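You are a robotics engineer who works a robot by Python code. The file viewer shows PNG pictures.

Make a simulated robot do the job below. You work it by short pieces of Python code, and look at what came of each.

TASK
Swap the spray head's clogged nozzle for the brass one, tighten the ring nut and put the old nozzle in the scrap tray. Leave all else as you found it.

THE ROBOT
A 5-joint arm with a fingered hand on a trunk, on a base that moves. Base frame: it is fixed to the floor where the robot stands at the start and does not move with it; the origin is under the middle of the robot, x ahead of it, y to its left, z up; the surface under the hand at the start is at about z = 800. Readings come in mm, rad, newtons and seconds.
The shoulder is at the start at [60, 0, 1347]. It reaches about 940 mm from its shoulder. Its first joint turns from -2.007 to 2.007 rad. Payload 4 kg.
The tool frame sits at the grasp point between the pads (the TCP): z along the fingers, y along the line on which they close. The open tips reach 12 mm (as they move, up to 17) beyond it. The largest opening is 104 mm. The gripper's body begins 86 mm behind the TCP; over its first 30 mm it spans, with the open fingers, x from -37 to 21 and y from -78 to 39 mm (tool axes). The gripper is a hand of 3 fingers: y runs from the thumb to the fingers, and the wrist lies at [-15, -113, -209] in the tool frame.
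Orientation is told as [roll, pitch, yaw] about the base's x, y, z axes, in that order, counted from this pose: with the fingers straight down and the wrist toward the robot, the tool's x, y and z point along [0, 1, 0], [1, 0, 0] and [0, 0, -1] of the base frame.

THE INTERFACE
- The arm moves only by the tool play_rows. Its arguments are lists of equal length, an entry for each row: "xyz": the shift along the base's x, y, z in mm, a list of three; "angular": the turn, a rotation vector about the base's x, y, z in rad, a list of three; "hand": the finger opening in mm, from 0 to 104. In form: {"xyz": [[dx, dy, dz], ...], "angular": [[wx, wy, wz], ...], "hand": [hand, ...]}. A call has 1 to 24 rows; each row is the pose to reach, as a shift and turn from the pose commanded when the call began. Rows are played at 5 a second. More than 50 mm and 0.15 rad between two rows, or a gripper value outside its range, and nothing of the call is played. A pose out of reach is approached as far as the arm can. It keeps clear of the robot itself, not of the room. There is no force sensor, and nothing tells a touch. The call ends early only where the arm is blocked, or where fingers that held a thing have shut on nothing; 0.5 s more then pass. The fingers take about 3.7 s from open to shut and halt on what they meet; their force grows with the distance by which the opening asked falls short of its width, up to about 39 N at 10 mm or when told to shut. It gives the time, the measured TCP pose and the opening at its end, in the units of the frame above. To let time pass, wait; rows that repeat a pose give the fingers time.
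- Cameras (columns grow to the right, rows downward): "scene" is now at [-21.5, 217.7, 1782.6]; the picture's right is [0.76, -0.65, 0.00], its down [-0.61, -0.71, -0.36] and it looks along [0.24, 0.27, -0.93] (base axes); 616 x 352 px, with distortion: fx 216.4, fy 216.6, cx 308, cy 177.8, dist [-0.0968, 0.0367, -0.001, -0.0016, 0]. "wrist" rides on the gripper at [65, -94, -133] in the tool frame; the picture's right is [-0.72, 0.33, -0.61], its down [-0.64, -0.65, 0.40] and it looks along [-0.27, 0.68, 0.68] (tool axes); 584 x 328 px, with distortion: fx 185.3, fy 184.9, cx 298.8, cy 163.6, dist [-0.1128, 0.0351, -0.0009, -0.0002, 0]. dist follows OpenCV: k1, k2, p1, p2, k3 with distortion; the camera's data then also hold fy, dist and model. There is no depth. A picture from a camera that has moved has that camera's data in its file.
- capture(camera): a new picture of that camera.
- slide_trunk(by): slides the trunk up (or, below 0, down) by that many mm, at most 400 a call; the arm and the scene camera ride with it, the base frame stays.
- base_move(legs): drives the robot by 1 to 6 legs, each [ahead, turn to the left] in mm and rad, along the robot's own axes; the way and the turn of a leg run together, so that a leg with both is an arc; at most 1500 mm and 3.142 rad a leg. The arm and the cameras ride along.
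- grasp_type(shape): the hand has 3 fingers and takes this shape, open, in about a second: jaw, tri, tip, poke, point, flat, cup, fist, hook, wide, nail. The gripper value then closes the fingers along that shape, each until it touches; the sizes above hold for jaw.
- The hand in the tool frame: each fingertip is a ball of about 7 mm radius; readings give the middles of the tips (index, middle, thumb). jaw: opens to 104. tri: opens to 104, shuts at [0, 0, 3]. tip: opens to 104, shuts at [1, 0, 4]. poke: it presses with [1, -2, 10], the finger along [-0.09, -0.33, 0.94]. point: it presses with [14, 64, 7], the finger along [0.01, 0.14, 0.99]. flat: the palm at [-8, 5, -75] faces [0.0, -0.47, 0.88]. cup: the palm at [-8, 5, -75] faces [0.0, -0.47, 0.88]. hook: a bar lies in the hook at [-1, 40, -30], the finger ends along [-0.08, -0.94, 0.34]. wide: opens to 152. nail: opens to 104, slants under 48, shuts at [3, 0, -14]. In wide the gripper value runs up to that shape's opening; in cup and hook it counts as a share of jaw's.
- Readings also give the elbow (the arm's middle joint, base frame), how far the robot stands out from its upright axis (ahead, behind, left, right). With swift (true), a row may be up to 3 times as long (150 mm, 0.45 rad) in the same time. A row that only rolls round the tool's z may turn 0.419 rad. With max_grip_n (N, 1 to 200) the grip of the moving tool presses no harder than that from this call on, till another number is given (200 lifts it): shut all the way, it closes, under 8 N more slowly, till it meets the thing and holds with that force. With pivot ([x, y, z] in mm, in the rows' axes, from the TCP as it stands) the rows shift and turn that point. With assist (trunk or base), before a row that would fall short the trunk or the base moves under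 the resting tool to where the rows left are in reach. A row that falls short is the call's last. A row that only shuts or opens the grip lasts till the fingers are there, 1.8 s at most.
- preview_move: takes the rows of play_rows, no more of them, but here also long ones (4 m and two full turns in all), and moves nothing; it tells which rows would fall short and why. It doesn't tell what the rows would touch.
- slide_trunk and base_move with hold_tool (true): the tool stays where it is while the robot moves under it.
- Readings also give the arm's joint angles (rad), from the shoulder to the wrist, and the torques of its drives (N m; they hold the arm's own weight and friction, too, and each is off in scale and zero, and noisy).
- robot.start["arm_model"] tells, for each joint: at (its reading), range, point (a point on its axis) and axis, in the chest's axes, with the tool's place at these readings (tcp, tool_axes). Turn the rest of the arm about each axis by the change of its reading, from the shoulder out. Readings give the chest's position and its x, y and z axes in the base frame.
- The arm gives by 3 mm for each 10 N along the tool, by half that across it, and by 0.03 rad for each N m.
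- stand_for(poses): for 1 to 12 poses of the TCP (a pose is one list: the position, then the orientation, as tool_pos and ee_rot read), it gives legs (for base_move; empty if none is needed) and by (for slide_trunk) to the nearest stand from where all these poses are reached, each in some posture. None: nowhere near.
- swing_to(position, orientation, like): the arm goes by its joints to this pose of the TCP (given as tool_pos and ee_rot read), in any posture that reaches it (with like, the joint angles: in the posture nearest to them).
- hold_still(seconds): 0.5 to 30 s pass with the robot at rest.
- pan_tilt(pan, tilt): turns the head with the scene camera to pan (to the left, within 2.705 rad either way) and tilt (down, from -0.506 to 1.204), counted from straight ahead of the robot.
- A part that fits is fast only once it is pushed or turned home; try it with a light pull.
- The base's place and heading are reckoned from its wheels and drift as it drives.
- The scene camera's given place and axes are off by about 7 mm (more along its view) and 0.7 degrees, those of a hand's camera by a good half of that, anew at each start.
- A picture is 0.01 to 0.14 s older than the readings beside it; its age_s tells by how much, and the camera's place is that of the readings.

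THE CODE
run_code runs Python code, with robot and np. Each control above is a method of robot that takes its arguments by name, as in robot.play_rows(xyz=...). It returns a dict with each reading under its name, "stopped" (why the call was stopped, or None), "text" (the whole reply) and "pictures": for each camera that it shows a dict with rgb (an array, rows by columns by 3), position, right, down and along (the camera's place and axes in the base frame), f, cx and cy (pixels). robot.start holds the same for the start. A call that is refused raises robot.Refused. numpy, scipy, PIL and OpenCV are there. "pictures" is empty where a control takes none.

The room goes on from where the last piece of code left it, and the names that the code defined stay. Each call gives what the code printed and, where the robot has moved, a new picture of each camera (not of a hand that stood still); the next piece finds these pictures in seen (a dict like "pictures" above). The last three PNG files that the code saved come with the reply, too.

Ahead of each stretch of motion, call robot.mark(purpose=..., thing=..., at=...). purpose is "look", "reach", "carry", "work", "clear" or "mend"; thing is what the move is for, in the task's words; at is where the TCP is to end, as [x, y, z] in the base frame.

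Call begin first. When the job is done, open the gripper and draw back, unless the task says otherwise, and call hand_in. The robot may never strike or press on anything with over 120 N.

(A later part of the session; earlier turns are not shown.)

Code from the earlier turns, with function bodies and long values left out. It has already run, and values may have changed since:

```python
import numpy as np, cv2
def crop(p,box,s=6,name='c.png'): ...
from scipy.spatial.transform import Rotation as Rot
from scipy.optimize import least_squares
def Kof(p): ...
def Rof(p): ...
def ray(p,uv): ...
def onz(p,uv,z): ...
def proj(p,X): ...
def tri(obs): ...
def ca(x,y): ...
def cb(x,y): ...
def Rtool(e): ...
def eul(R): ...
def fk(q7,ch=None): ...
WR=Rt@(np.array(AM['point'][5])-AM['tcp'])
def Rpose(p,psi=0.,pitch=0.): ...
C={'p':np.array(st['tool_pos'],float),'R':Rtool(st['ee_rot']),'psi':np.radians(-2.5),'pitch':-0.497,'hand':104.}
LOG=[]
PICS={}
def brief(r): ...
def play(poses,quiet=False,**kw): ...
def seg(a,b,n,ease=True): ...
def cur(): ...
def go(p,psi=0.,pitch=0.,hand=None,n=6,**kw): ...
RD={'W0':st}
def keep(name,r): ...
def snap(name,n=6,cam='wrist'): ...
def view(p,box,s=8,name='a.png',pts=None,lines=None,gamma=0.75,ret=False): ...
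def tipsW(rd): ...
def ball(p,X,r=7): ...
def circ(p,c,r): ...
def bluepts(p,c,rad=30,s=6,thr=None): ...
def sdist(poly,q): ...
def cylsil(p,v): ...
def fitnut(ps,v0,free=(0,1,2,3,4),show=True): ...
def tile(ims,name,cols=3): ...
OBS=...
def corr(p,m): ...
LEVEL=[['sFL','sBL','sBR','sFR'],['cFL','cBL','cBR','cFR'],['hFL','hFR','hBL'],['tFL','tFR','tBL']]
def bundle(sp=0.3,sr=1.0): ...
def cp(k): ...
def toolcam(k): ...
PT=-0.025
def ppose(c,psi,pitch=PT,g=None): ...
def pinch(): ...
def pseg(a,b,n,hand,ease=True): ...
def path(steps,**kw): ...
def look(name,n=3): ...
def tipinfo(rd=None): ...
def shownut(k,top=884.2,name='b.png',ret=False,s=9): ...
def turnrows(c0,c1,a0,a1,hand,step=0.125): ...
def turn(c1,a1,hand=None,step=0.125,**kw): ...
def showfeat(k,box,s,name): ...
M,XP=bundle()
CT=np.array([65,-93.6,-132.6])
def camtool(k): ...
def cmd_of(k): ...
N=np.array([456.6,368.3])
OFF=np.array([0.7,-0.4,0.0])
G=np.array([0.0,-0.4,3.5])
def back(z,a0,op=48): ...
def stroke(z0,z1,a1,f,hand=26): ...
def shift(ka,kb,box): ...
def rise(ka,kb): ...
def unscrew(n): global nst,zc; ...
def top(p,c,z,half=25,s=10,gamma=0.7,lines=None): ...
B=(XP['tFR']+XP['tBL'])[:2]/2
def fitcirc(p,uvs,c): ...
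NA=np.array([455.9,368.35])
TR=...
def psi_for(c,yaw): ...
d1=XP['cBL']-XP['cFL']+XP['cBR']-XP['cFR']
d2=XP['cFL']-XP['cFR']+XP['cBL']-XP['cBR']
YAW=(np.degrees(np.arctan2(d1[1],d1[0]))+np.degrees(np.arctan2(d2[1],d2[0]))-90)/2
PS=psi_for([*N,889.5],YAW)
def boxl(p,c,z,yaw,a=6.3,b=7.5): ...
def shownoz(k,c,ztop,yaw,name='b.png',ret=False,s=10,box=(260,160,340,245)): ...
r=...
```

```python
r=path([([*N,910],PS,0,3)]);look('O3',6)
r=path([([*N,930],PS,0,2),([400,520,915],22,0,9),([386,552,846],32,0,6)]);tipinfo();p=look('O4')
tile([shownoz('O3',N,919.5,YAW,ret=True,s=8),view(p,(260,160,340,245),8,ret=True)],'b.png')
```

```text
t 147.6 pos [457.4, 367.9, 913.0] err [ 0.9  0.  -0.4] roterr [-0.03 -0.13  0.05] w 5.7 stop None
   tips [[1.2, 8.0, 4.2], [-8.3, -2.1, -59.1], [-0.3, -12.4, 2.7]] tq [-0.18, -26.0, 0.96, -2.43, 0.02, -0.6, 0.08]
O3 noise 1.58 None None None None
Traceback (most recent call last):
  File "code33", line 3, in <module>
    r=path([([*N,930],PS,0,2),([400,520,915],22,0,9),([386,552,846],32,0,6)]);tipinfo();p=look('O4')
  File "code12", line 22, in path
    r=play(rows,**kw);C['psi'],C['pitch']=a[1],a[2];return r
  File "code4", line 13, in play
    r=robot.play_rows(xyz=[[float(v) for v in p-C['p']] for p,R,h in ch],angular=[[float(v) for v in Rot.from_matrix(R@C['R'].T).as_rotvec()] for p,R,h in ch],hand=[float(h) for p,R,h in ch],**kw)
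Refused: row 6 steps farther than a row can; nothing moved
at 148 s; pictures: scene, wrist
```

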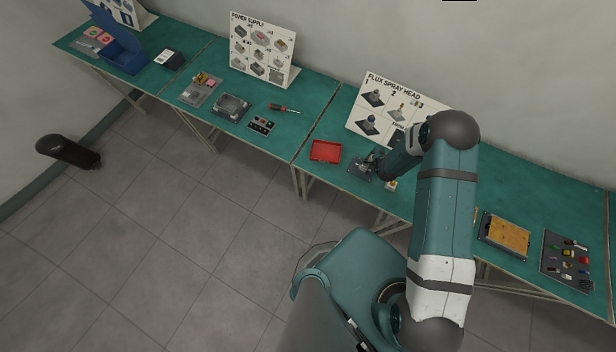

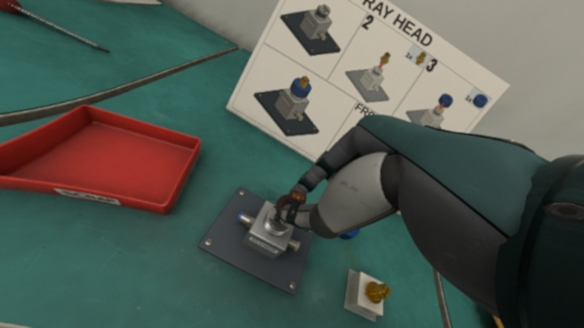

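```python
from scipy.interpolate import PchipInterpolator
def flowrows(wps,hand,vmax=32,wmax=0.135):
    W=np.array([[*pinch(),np.degrees(C['psi'])]]+[[*c,a] for c,a in wps],float)
    t=np.r_[0,np.cumsum(np.sqrt(np.linalg.norm(np.diff(W,axis=0)*[1,1,1,3],axis=1)+1e-6))]
    f=PchipInterpolator(t,W);T=np.linspace(0,t[-1],60);P=[ppose(w[:3],np.radians(w[3])) for w in f(T)]
    d=np.array([max(np.linalg.norm(P[i+1][0]-P[i][0])/vmax,Rot.from_matrix(P[i+1][1]@P[i][1].T).magnitude()/wmax) for i in range(59)])
    L=np.r_[0,np.cumsum(d)];m=(L[1:]+L[:-1])/2;d=d/np.clip(0.3+0.6*np.minimum(m,L[-1]-m),0,1);L=np.r_[0,np.cumsum(d)]
    n=int(np.ceil(L[-1]));return [(*ppose(w[:3],np.radians(w[3])),hand) for w in f(np.interp(np.arange(1,n+1)/n*L[-1],L,T))]
def flow(wps,hand,vmax=32,**kw):
    rows=flowrows(wps,hand,vmax);print(len(rows),'rows');r=play(rows,**kw);C['psi']=np.radians(wps[-1][1]);C['pitch']=PT;return r
r=flow([([*N,925],PS),([405,515,910],20),([386,552,844],32)],0);tipinfo();p=look('O4')
tile([shownoz('O3',N,919.5,YAW,ret=True,s=8),view(p,(260,160,340,245),8,ret=True)],'b.png')
```

```text
14 rows
t 150.9 pos [384.9, 553.4, 845.4] err [ 1.3  0.8 -1.7] roterr [ 0.24 -0.13 -0.22] w 6.5 stop None
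   tips [[1.2, 8.0, 4.2], [-8.3, -2.1, -59.1], [-0.3, -12.4, 2.7]] tq [0.0, -29.63, 0.99, -4.23, -0.01, -0.63, 0.05]
   index [385.5 561.6 841.4] thumb [387.  541.1 842.8] mid [386.3 551.4 842.1] sep 20.5
O4 noise 1.1 None None None None
at 151 s; pictures: scene, wrist, b.png
```

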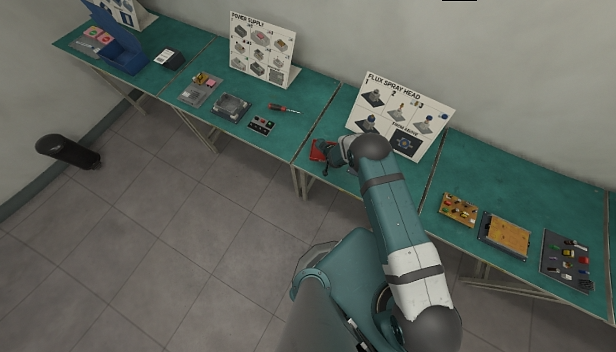

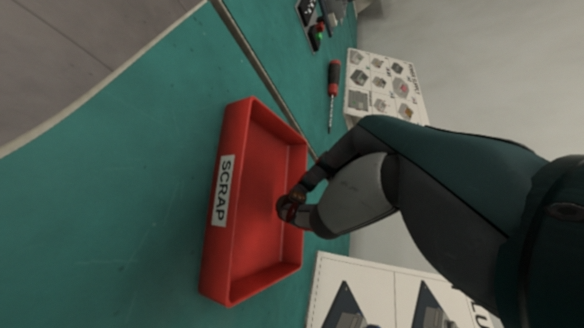

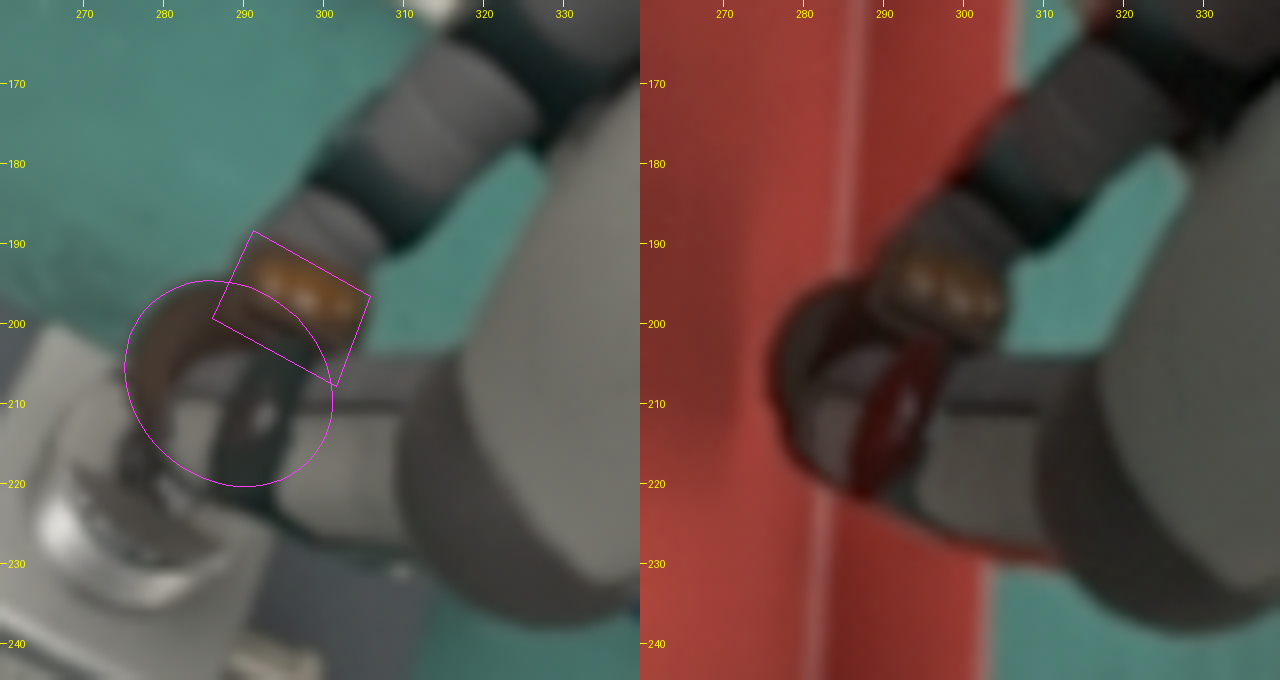

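```python
r=path([([386,552,827.5],32,0,3)]);look('O5')
robot.mark(purpose='clear',thing='clogged nozzle',at=[388,548,865])
r=path([([386,552,827.5],32,30,1)]);look('O6',6)
r=path([([388,548,860],32,30,3)]);look('O7',8)
tile([view(cp(k),(245,160,325,245),7,ret=True,gamma=0.6) for k in ['O5','O6','O7']],'b.png')
```

```text
t 151.8 pos [384.9, 553.5, 829.7] err [ 1.3  0.9 -0.9] roterr [ 0.18 -0.13 -0.16] w 6.5 stop None
   tips [[1.2, 8.0, 4.2], [-8.3, -2.1, -59.1], [-0.3, -12.4, 2.7]] tq [-0.12, -28.38, 1.1, -3.5, 0.06, -0.6, 0.11]
O5 noise 1.11 None None None None
t 153.3 pos [384.8, 553.3, 829.5] err [ 1.2  0.7 -1.1] roterr [ 0.18 -0.13 -0.16] w 31.7 stop None
   tips [[-0.4, 21.7, 4.2], [-9.2, -4.8, -48.9], [0.5, -23.3, 3.2]] tq [0.05, -28.54, 1.16, -3.91, -0.02, -0.65, 0.12]
O6 noise 6.27 None None None None
t 154.3 pos [385.9, 546.9, 863.0] err [ 0.3 -1.8 -0.1] roterr [ 0.23 -0.13  0.11] w 31.8 stop None
   tips [[-0.2, 23.0, 3.4], [-8.4, -4.0, -48.1], [0.5, -23.3, 3.2]] tq [0.02, -27.55, 1.37, -3.81, 0.03, -0.6, 0.13]
O7 noise 2.62 None None None None
at 154 s; pictures: scene, wrist, b.png
```

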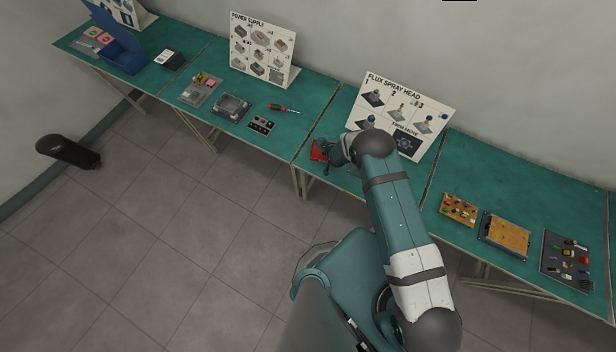

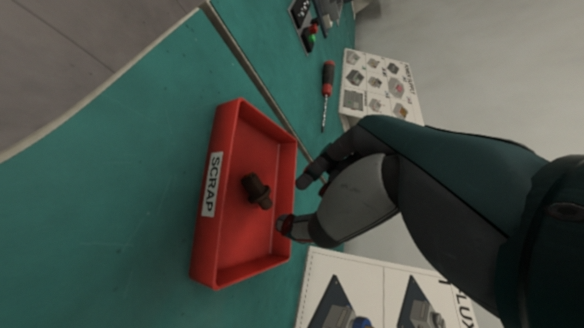

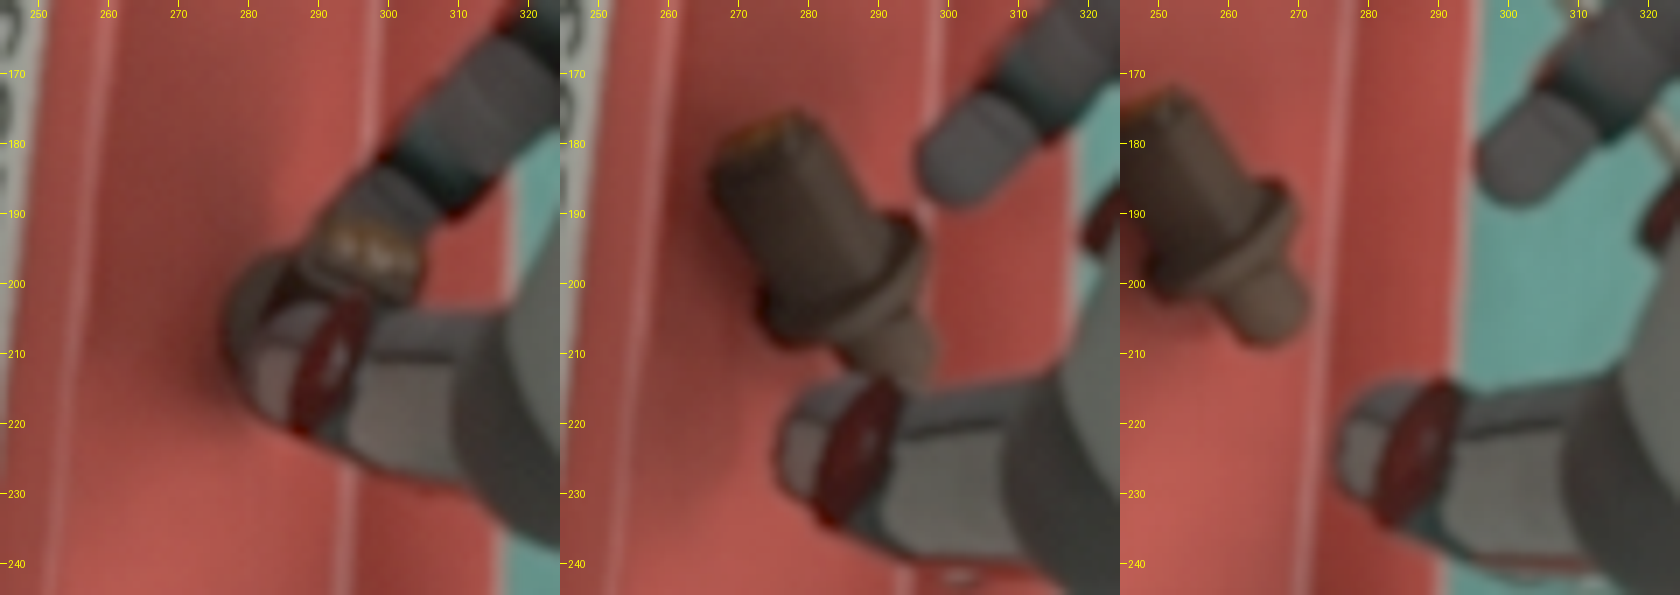

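```python
def stretch(p,box,s=14,lo=0,hi=90):
    a=np.clip((p['rgb'].astype(float)-lo)/(hi-lo),0,1)*255;q=dict(p);q['rgb']=a.astype(np.uint8);return view(q,box,s,ret=True,gamma=0.9)
tile([stretch(cp('O6'),(258,170,308,220),hi=60),stretch(cp('O7'),(232,166,282,216),hi=60)],'a.png')
tile([view(cp('F7'),(355,0,440,60),12,ret=True),view(cp('O1'),(345,258,415,328),12,ret=True)],'b.png')
print(tri([(cp('O6'),np.array((272,179.5))),(cp('O7'),np.array((247,176)))]))
for u,z in [((247,176),812),((266,204),824),((259,194),818)]:print(onz(cp('O7'),u,z))
```

```text
(array([366.551, 560.488, 809.454]), [array([ 0.1, -0.6]), array([-0.1,  0.6])])
[364.392 558.788 812.   ]
[395.572 550.11  824.   ]
[385.522 554.483 818.   ]
at 154 s; pictures: a.png
```

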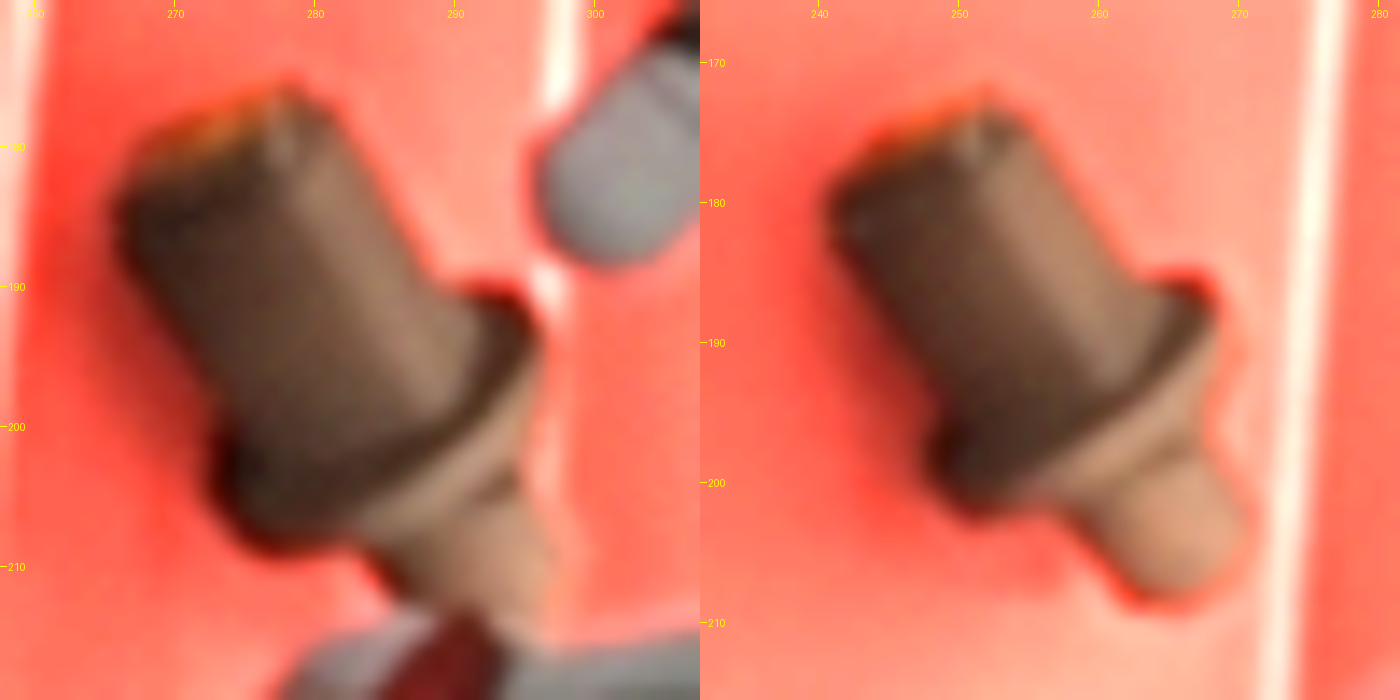

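```python
B=np.array([500.0,215.9])
for a in (38,40,42,44):
    p_,R_=ppose([*B,843],np.radians(a));print(a,np.degrees(eul(R_)),'cam',p_+R_@CT,'wrist',p_+R_@WR)
rows=flowrows([([405,500,925],33),([478,290,930],38),([*B,885],41)],34)+[(*ppose([*B,843],np.radians(42)),34)]
print(robot.preview_move(xyz=[list(p-C['p']) for p,R,h in rows],angular=[list(Rot.from_matrix(R@C['R'].T).as_rotvec()) for p,R,h in rows],hand=[34]*len(rows))['text'])
print(np.array([p for p,R,h in rows]).round())
```

```text
38 [-37.163  -1.432  66.413] cam [338.508 182.953 909.845] wrist [ 345.454  155.236 1018.8  ]
40 [-40.394  -1.432  68.64 ] cam [336.56  178.252 902.183] wrist [ 338.798  153.065 1011.948]
42 [-43.983  -1.432  70.869] cam [334.852 173.33  893.446] wrist [ 331.52   150.507 1003.699]
44 [-48.036  -1.432  73.103] cam [333.493 168.177 883.33 ] wrist [323.549 147.52  993.612]
every row is in reach
fingertips at the last pose, as now bent (base frame): [[508.0, 238.0, 843.0], [471.0, 221.0, 886.0], [492.0, 195.0, 843.0]]
[[387. 546. 875.]
 [390. 537. 895.]
 [396. 520. 919.]
 [405. 494. 929.]
 [415. 465. 930.]
 [425. 437. 931.]
 [435. 408. 932.]
 [445. 380. 932.]
 [455. 351. 932.]
 [465. 322. 933.]
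 [475. 293. 933.]
 [483. 265. 927.]
 [491. 241. 912.]
 [495. 225. 897.]
 [497. 217. 888.]
 [497. 217. 846.]]
at 154 s; pictures: scene, wrist
```

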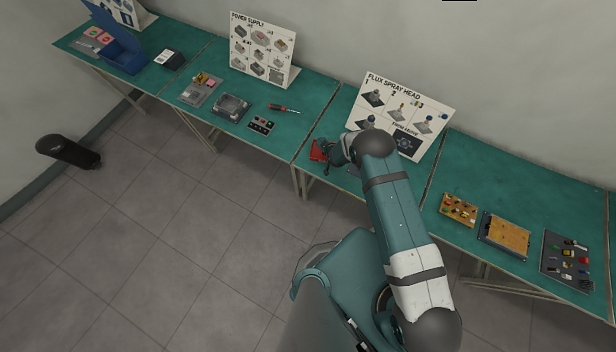

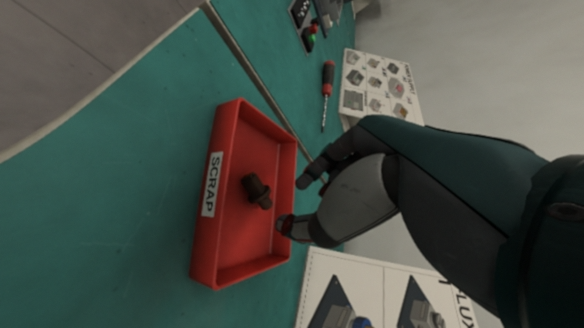

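```python
robot.mark(purpose='reach',thing='brass nozzle',at=[497.5,217,846])
r=flow([([405,500,915],33),([478,290,918],38),([*B,876],42)],30);tipinfo();p=look('B0',6)
u=proj(p,[*B,832])[0].astype(int)
view(p,(u[0]-50,u[1]-45,u[0]+70,u[1]+45),9,'a.png',pts=proj(p,[XP[n] for n in XP]),lines=[boxl(p,B,851.5,80.5,5.5,7),circ(p,[*B,832.5],13)])
```

```text
14 rows
t 157.5 pos [497.7, 217.6, 877.5] err [ 0.6  0.2 -1. ] roterr [ 0.19  0.03 -0.05] w 31.8 stop None
   tips [[-0.2, 23.0, 3.4], [-8.4, -4.0, -48.1], [0.5, -23.3, 3.2]] tq [-0.32, -23.51, 1.22, -0.03, 0.03, -0.7, 0.05]
   index [507.6 238.6 875.8] thumb [491.8 195.1 874.2] mid [499.7 216.8 875. ] sep 46.3
B0 noise 3.27 None None None None
at 158 s; pictures: scene, wrist, a.png
```

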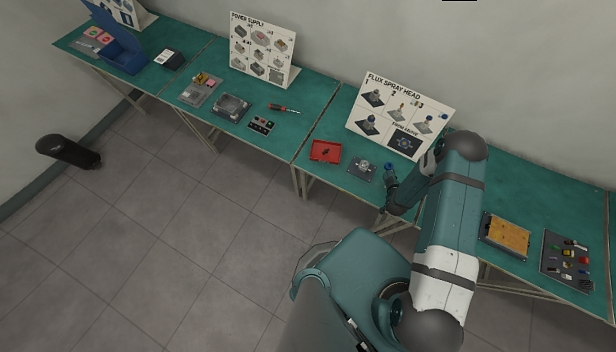

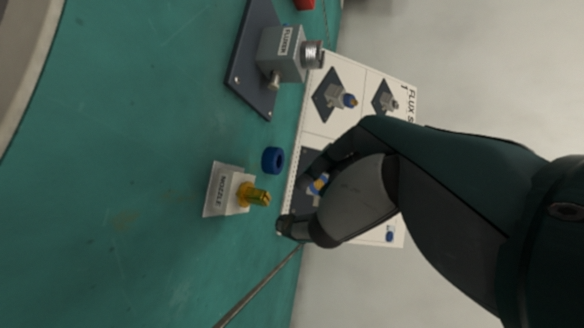

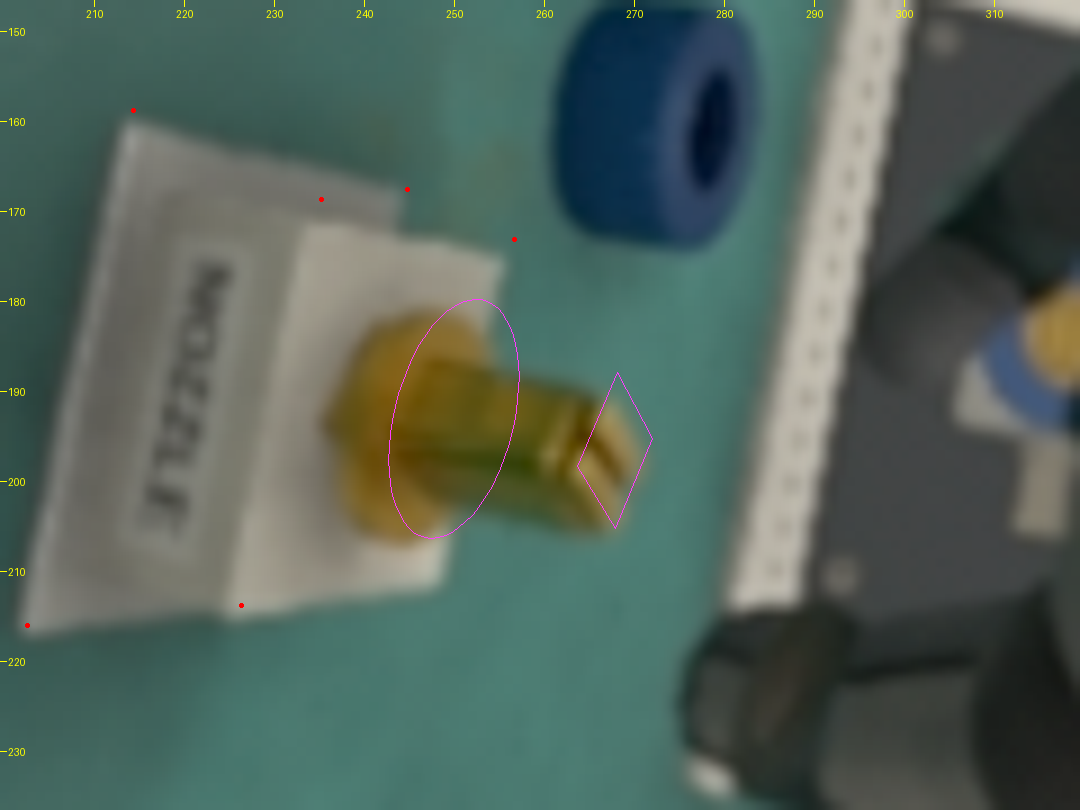

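```python
showfeat('O1',(340,255,420,328),13,'a.png')
showfeat('F7',(90,180,230,300),8,'b.png')
showfeat('O1',(190,170,320,300),8,'c.png')
```

```text
at 158 s; pictures: a.png, b.png, c.png
```

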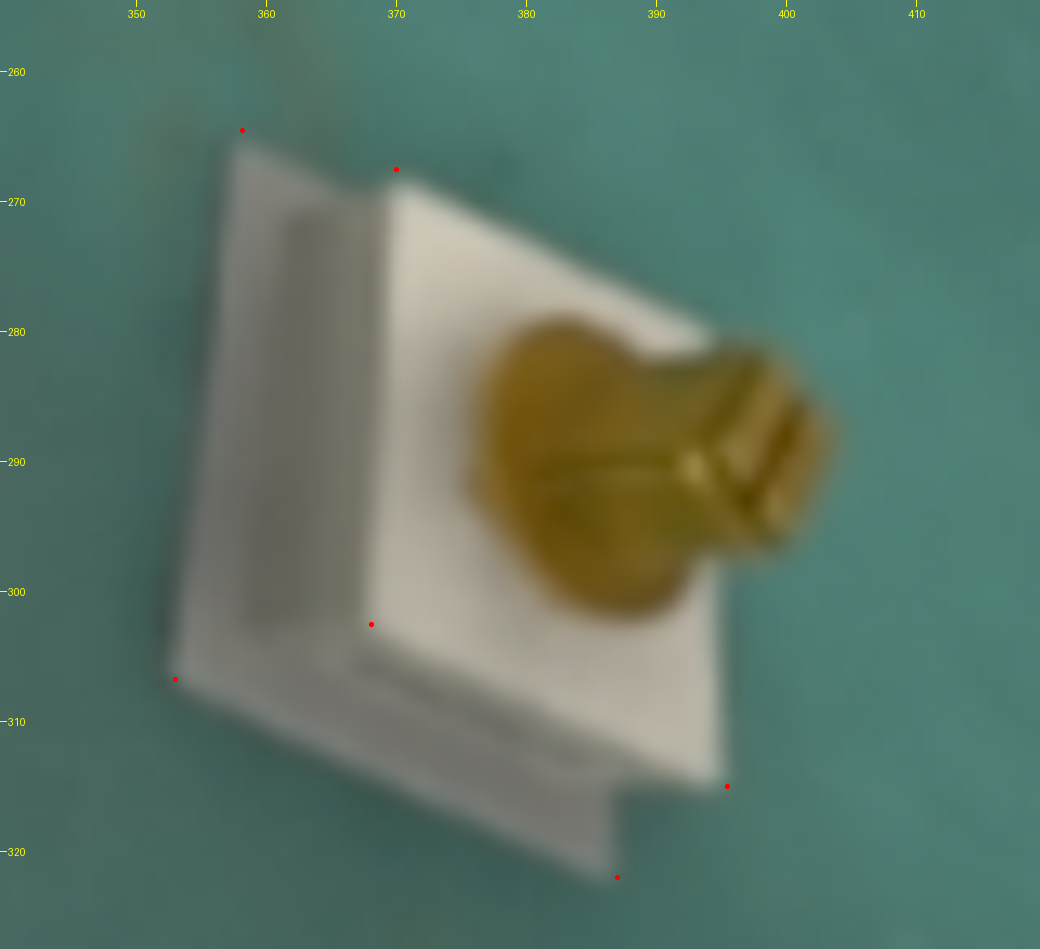

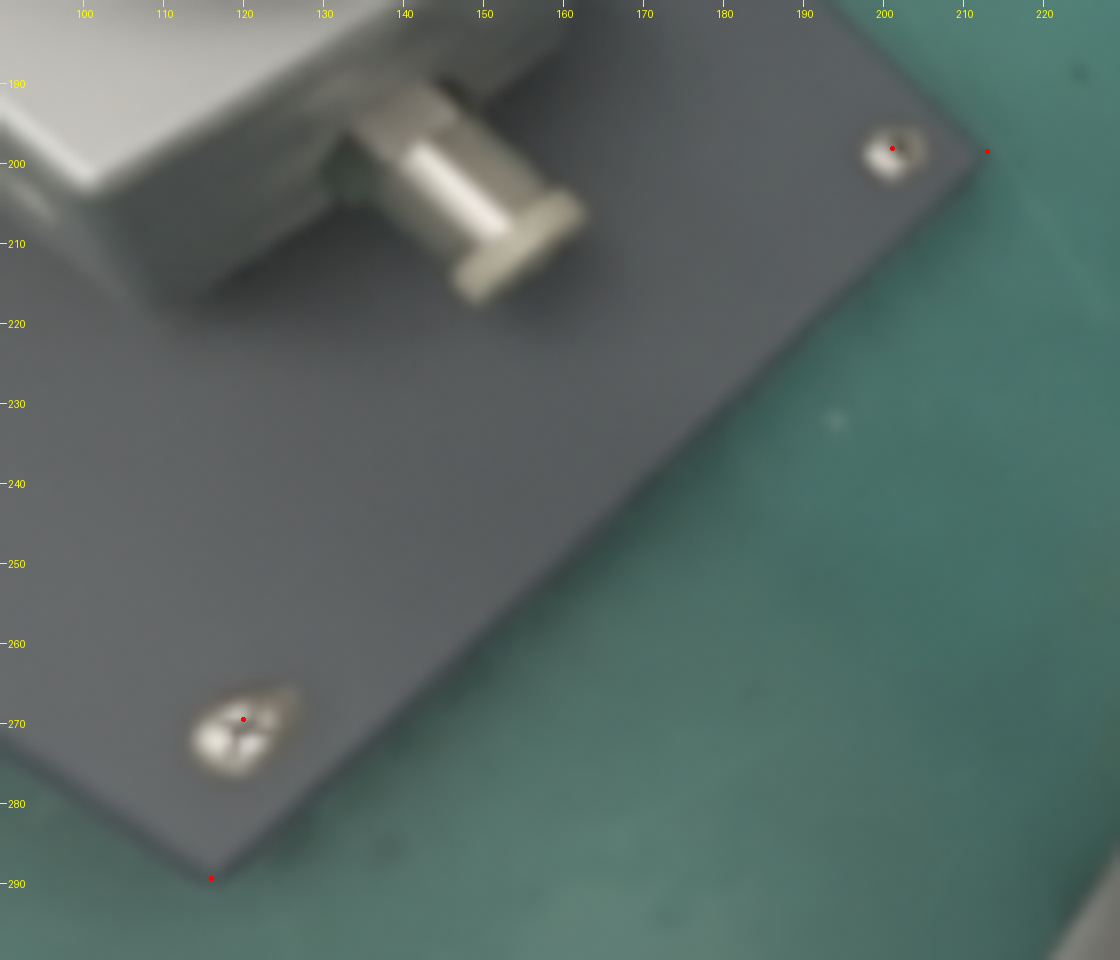

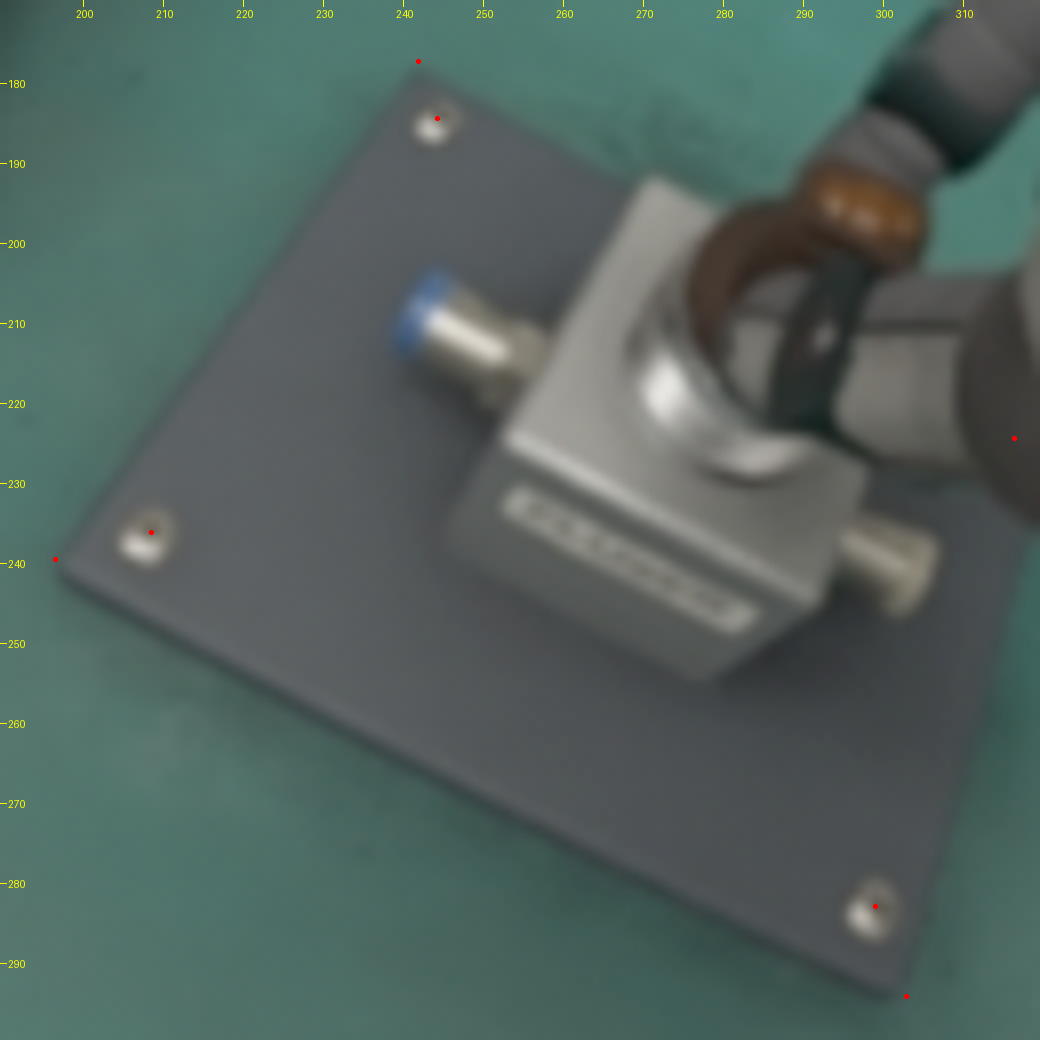

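```python
def add(k,o,s,d):
    for n,(X,Y) in d.items():OBS.setdefault(n,{})[k]=(o[0]+(X+.5)/s-.5,o[1]+(Y+.5)/s-.5) if s else (X,Y)
add('O1',(340,255),13,dict(hBL=(236,136),hFL=(170,682),hFR=(615,892),tBL=(392,174),tFL=(368,630),tFR=(726,794),btop=(776,462)))
add('O1',(190,170),8,dict(sFL=(149,538),sBL=(436,122),sFR=(874,909),cFL=(55,564),cBL=(418,66),cFR=(902,1000),otop=(868,201)))
add('F7',(90,180),8,dict(sBR=(897,152),sFR=(244,728),cBR=(990,156),cFR=(210,884)))
add('F7',None,0,dict(hBL=(241.7,269),tBL=(250.5,278.2),tBR=(280.9,301.9),tFL=(221.8,325.7),btop=(270.5,318.8),otop=(102,114.3)))
add('B0',None,0,dict(hFL=(213.7,159.8),hFR=(202,217),hBL=(244.9,167.6),tFL=(233.4,171),tFR=(224.2,215.6),tBL=(255.8,175.2),tBR=(248.4,211.8),btop=(266.7,197.9)))
add('W1',None,0,dict(btop=(308.5,297.3),otop=(264.8,189.3)));add('W2',None,0,dict(btop=(365.7,299.5),otop=(284,208)));add('W3',None,0,dict(otop=(298,185.8)))
LEVEL[3].append('tBR')
for k in ['k1','k2','k3']:OBS.pop(k)
M,XP=bundle(0.7,1.5)
print('centre',np.mean([XP[n] for n in LEVEL[0]],0),'holder',np.mean([XP[n] for n in LEVEL[3]],0))
```

```text
mount [-1.46   0.589  8.369  2.823 -3.353 -1.416] +- [0.603 0.65  1.484 2.673 2.456 3.102] rms 0.6917131433456367
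[[ 0.06  -0.061  0.127 -0.079  0.355 -0.08 ]
 [ 0.03  -0.601  0.144  0.137  0.614 -0.111]
 [ 0.371 -0.038 -0.09  -0.669  0.196  0.021]
 [ 0.406 -0.35   0.935 -1.142 -0.83   0.386]
 [-0.075 -0.217 -0.423  0.407 -0.45  -0.654]
 [-0.256  0.061 -0.579 -0.151  0.147 -0.18 ]
 [ 0.018  1.05   0.059  0.93  -0.277  0.311]
 [-0.984  0.651  0.209  0.785 -0.123  0.119]]
sFL [400.8 407.1 810.5] [1.1 0.8 1.1]
sBL [473.4 433.5 810.4] [1.1 0.8 1.1]
sBR [511.3 328.6 810.4] [1.1 0.6 1.1]
sFR [438.4 302.5 810.4] [1.1 0.6 1.1]
cFL [390.2 412.2 809. ] [1.1 0.8 1.1]
cBL [478.6 444.2 809.1] [1.1 0.9 1.1]
cBR [522.1 323.8 809. ] [1.2 0.7 1.1]
cFR [433.2 291.8 809.1] [1.1 0.7 1.1]
hFL [467.1 230.4 804. ] [1.2 0.7 1.1]
hFR [484.9 181.6 804.1] [1.4 0.9 1.1]
hBL [516.3 247.9 804.1] [1.2 0.7 1.1]
tFL [475.4 226.4 822.5] [1.2 0.7 1. ]
tFR [489.1 188.3 822.6] [1.3 0.9 1. ]
tBL [513.2 240.8 822.6] [1.2 0.7 1. ]
k0 [569.1 599.5 804.8] [2.5 3.1 2.6]
btop [500.1 214.5 851. ] [1.2 0.8 1. ]
otop [456.  368.3 901.9] [1.1 0.6 1. ]
tBR [526.9 202.3 822.6] [1.3 0.8 1. ]
centre [455.969 367.92  810.417] holder [501.154 214.461 822.588]
at 158 s; pictures: none, as the robot has not moved
```

```python
GN=G.copy();G=np.array([0.3,-1.2,3.5]);B=np.array([500.6,214.5])
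r=path([([*B,841],42,24,4)]);tipinfo();look('B1',4)
shownoz('B1',B,851,80.5)
```

```text
t 158.8 pos [499.0, 217.5, 844.2] err [0.8 0.8 0.4] roterr [ 0.1  -0.06 -0.03] w 23.2 stop None
   tips [[1.6, 12.1, 1.4], [-8.4, -4.0, -50.6], [1.3, -12.1, 1.0]] tq [-0.31, -24.39, 1.1, 0.16, 0.04, -0.65, 0.12]
   index [502.8 229.  842.4] thumb [494.8 206.2 842.3] mid [498.8 217.6 842.3] sep 24.2
B1 noise 1.31 None None None None
at 159 s; pictures: scene, wrist, b.png
```

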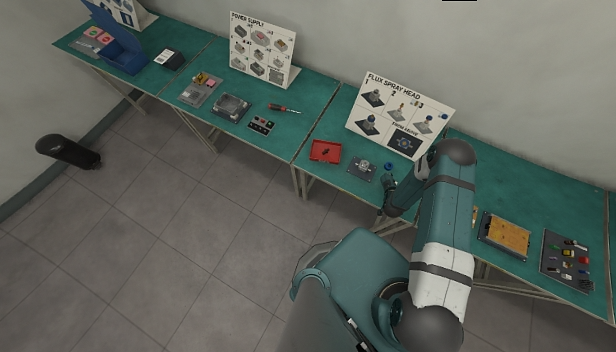

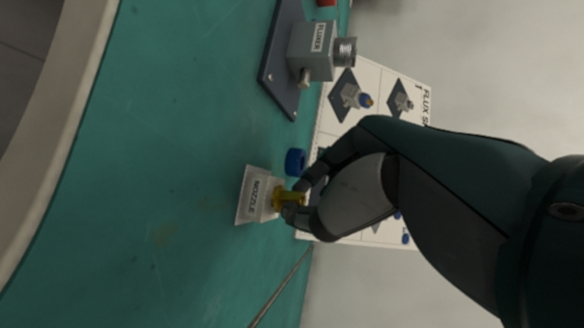

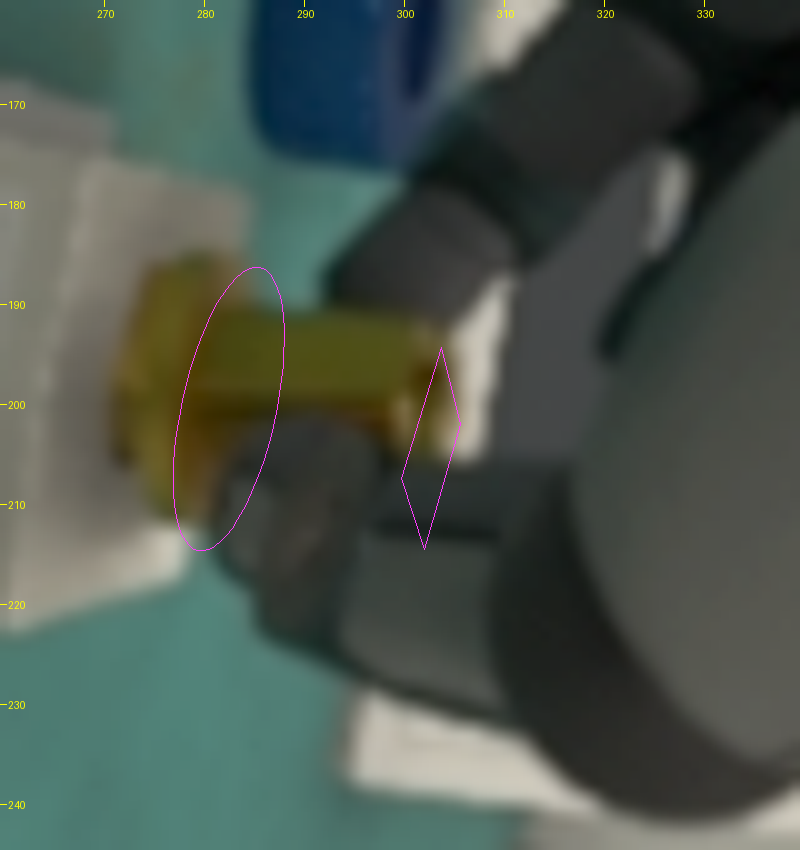

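```python
print(LOG[-1][1]['text'])
look('B1',10)
def st2(k,box,s,hi=110,lines=None):
    p=cp(k);q=dict(p);q['rgb']=(np.clip(p['rgb']/hi,0,1)*255).astype(np.uint8);return view(q,box,s,ret=True,gamma=0.7,lines=lines)
p=cp('B1')
tile([st2('B0',(230,150,340,250),7),st2('B1',(230,150,340,250),7,lines=[ball(p,X) for X in tipsW(RD['B1'])]+[proj(p,[XP[n] for n in ['tFL','tFR','tBR','tBL','tFL']])])],'a.png')
```

```text
time: 158.8
tool_pos: [499.0, 217.5, 844.2]
ee_rot: [-0.768, -0.027, 1.234]
width: 23.2
shape: tip
fingertips: [[1.6, 12.1, 1.4], [-8.4, -4.0, -50.6], [1.3, -12.1, 1.0]]
joint angles: [-0.501, 1.431, 0.0, 1.899, 0.0, -1.164, -0.991]
joint torques: [-0.31, -24.39, 1.1, 0.16, 0.04, -0.65, 0.12]
elbow: [361.9, 166.7, 1358.8]
joints allow a turn about the tool's z of: [0.0, 0.0]
trunk travel left (down, up): [-860.0, 130.0]
robot x, y, heading: [-0.1, -3.4, 0.003]
stands out: [515.0, 286.0, 326.0, 326.0]
chest position: [1.4, -0.3, 1346.6]
chest axes: [[1.0, 0.0, -0.0001], [0.0, 1.0, -0.0001], [0.0001, 0.0001, 1.0]]
head pan, tilt: [0.859, 1.201]
B1 noise 6.29 None None None None
at 159 s; pictures: a.png
```

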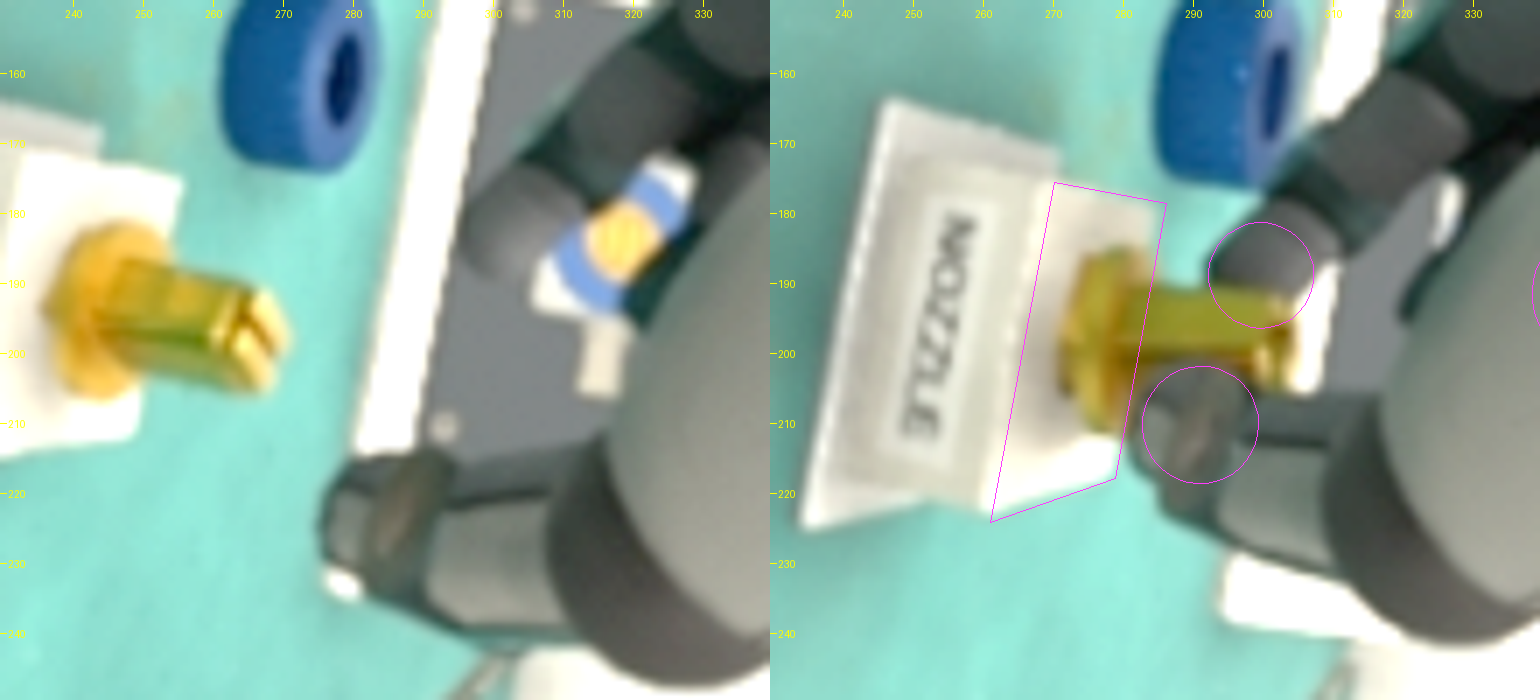

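```python
ks=[k for k in PICS if k in RD and 'tool_pos' in RD[k] and RD[k]['tool_pos'] is not None and not k.startswith('S')]
cts=np.array([toolcam(k)['position'] for k in ks]);CT=cts.mean(0);RCT=Rot.from_matrix([Rof(toolcam(k)) for k in ks]).mean().as_matrix()
print(len(ks),CT,cts.std(0))
errs=np.array([np.array(r['tool_pos'])-c['p'] for c,r in LOG]);print('read-cmd',errs.mean(0),errs.std(0))
def cmdcam(k,d=np.zeros(3)):
    c=cmd_of(k);q=dict(PICS[k]);q['position']=c['p']+OFF+d+c['R']@CT;q['right'],q['down'],q['along']=RCT@c['R'].T;return q
def locate(k,obs=None):
    obs=obs or {n:o[k] for n,o in OBS.items() if k in o}
    s=least_squares(lambda d:np.r_[((proj(cmdcam(k,d),[XP[n] for n in obs])-list(obs.values()))/0.4).ravel(),d/1.0],np.zeros(3)+.01);return s.x.round(2),np.std(s.fun).round(2)
print('B1',locate('B1',dict(hFL=(246.4,163.6),hFR=(233.9,225.3),hBL=(271.3,170.7),tBL=(284.3,178.1),tBR=(277.4,216.7),tFR=(260,223.1))))
for k in ['B0','O1','F7','W1','W2','W3','W6']:print(k,locate(k))
```

```text
53 [  63.345  -89.035 -125.408] [0.955 0.898 0.833]
read-cmd [ 0.748 -0.375 -0.309] [0.668 0.794 0.704]
B1 (array([-0.06, -0.27,  0.82]), np.float64(1.04))
B0 (array([0.24, 0.53, 0.35]), np.float64(0.69))
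O1 (array([ 0.65,  0.01, -1.37]), np.float64(0.77))
F7 (array([-0.14,  0.27, -0.51]), np.float64(0.57))
W1 (array([ 1.16, -0.84, -0.21]), np.float64(0.73))
W2 (array([ 0.79,  0.21, -0.05]), np.float64(0.67))
W3 (array([ 0.36,  0.45, -0.42]), np.float64(0.53))
W6 (array([ 0.2 , -0.44, -0.28]), np.float64(1.09))
at 159 s; pictures: none, as the robot has not moved
```

```python
G=np.array([0.3,0.2,3.5])
robot.mark(purpose='mend',thing='brass nozzle',at=[498,215.5,843])
r=play([(C['p'].copy(),C['R'].copy(),34),(*ppose([*B,840.3],np.radians(42)),34)]);tipinfo();p=look('B2',6)
def axl(k,c,z0,z1): return proj(cmdcam(k),[[*c,z0],[*c,z1]])
def nozlines(k,c,zf,yaw):
    q=cmdcam(k);return [boxl(q,c,zf+20.5,yaw,5.5,7),circ(q,[*c,zf],13)]
tile([st2(k,(250,160,330,240),9,hi=140,lines=nozlines(k,B,829.3,80.5)) for k in ['B1','B2']],'a.png')
```

```text
t 159.8 pos [499.3, 215.0, 843.5] err [ 1.6 -0.4  0.5] roterr [ 0.05 -0.04  0.02] w 34.7 stop None
   tips [[-0.4, 23.9, 4.1], [-9.6, -4.5, -47.6], [0.1, -25.3, 3.1]] tq [-0.09, -24.1, 1.08, 0.46, 0.02, -0.7, 0.11]
   index [510.2 236.6 841.5] thumb [492.9 190.5 840.5] mid [501.6 213.5 841. ] sep 49.2
B2 noise 4.0 None None None None
at 160 s; pictures: scene, wrist, a.png
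```

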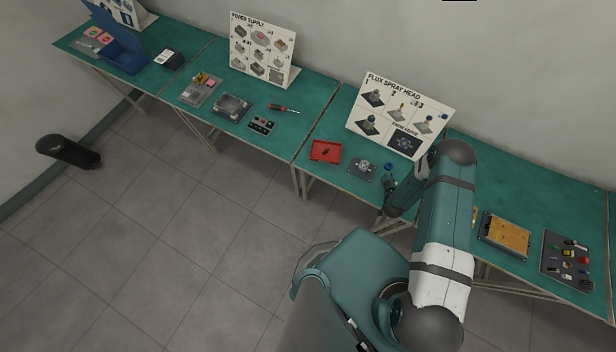

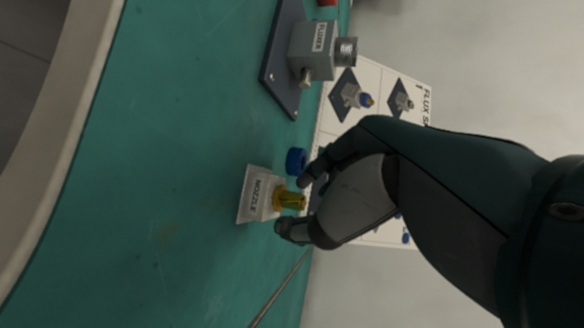

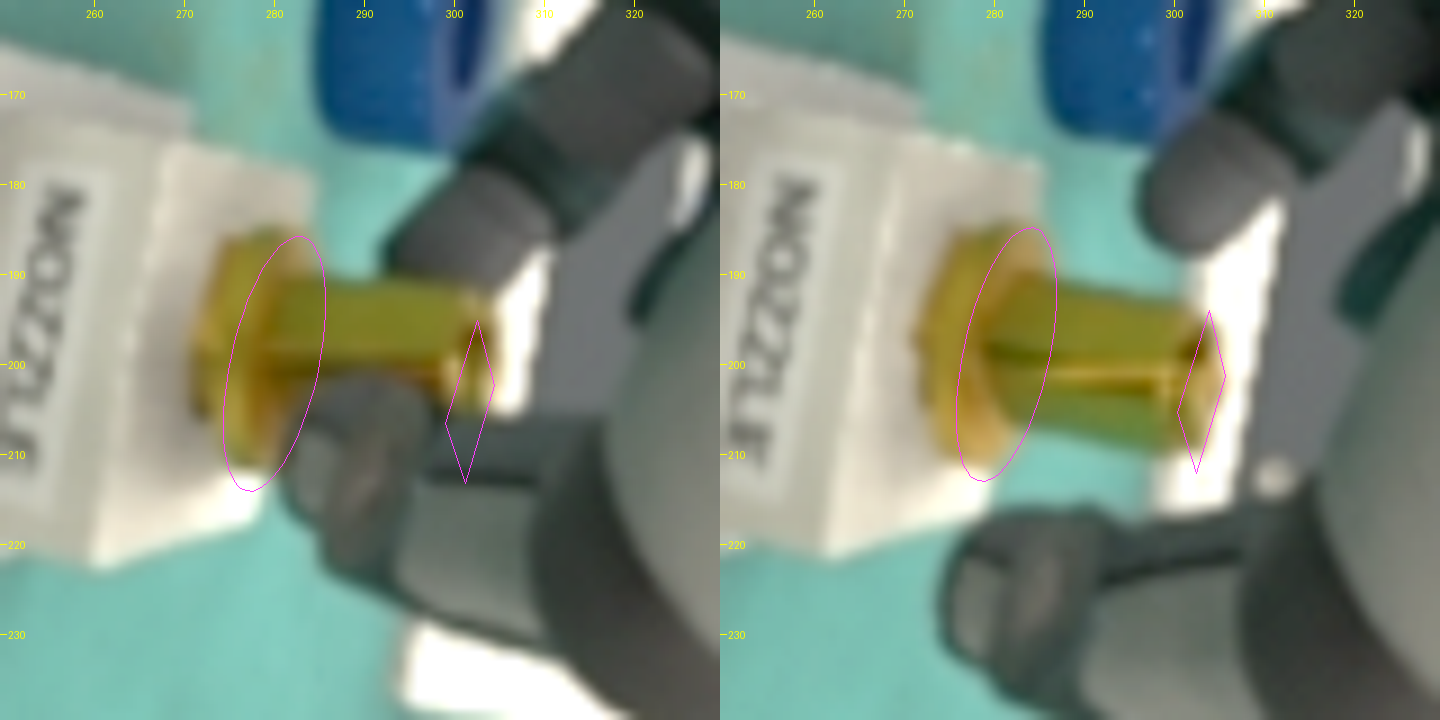

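```python
B=np.array([500.4,215.2])
robot.mark(purpose='work',thing='brass nozzle',at=[500,213.5,843])
r=play([(C['p'].copy(),C['R'].copy(),0)],max_grip_n=4);tipinfo()
if r['width']>13: r=play([(C['p'].copy(),C['R'].copy(),0)]*3);tipinfo()
look('B3',4)
tile([st2(k,(250,160,330,240),9,hi=140,lines=nozlines(k,B,828.8,80.5)) for k in ['B2','B3']],'a.png')
```

```text
t 161.5 pos [499.3, 215.0, 843.4] err [ 1.6 -0.4  0.4] roterr [-0.04  0.05 -0.04] w 6.7 stop None
   tips [[0.0, 10.0, 4.0], [-9.1, -4.4, -50.6], [-0.8, -13.3, 3.3]] tq [0.18, -23.57, 0.67, 0.35, 0.09, -0.75, 0.19]
   index [505.3 223.6 840.8] thumb [497.6 201.5 841.3] mid [501.4 212.6 841. ] sep 23.3
B3 noise 1.93 None None None None
at 162 s; pictures: scene, wrist, a.png
```

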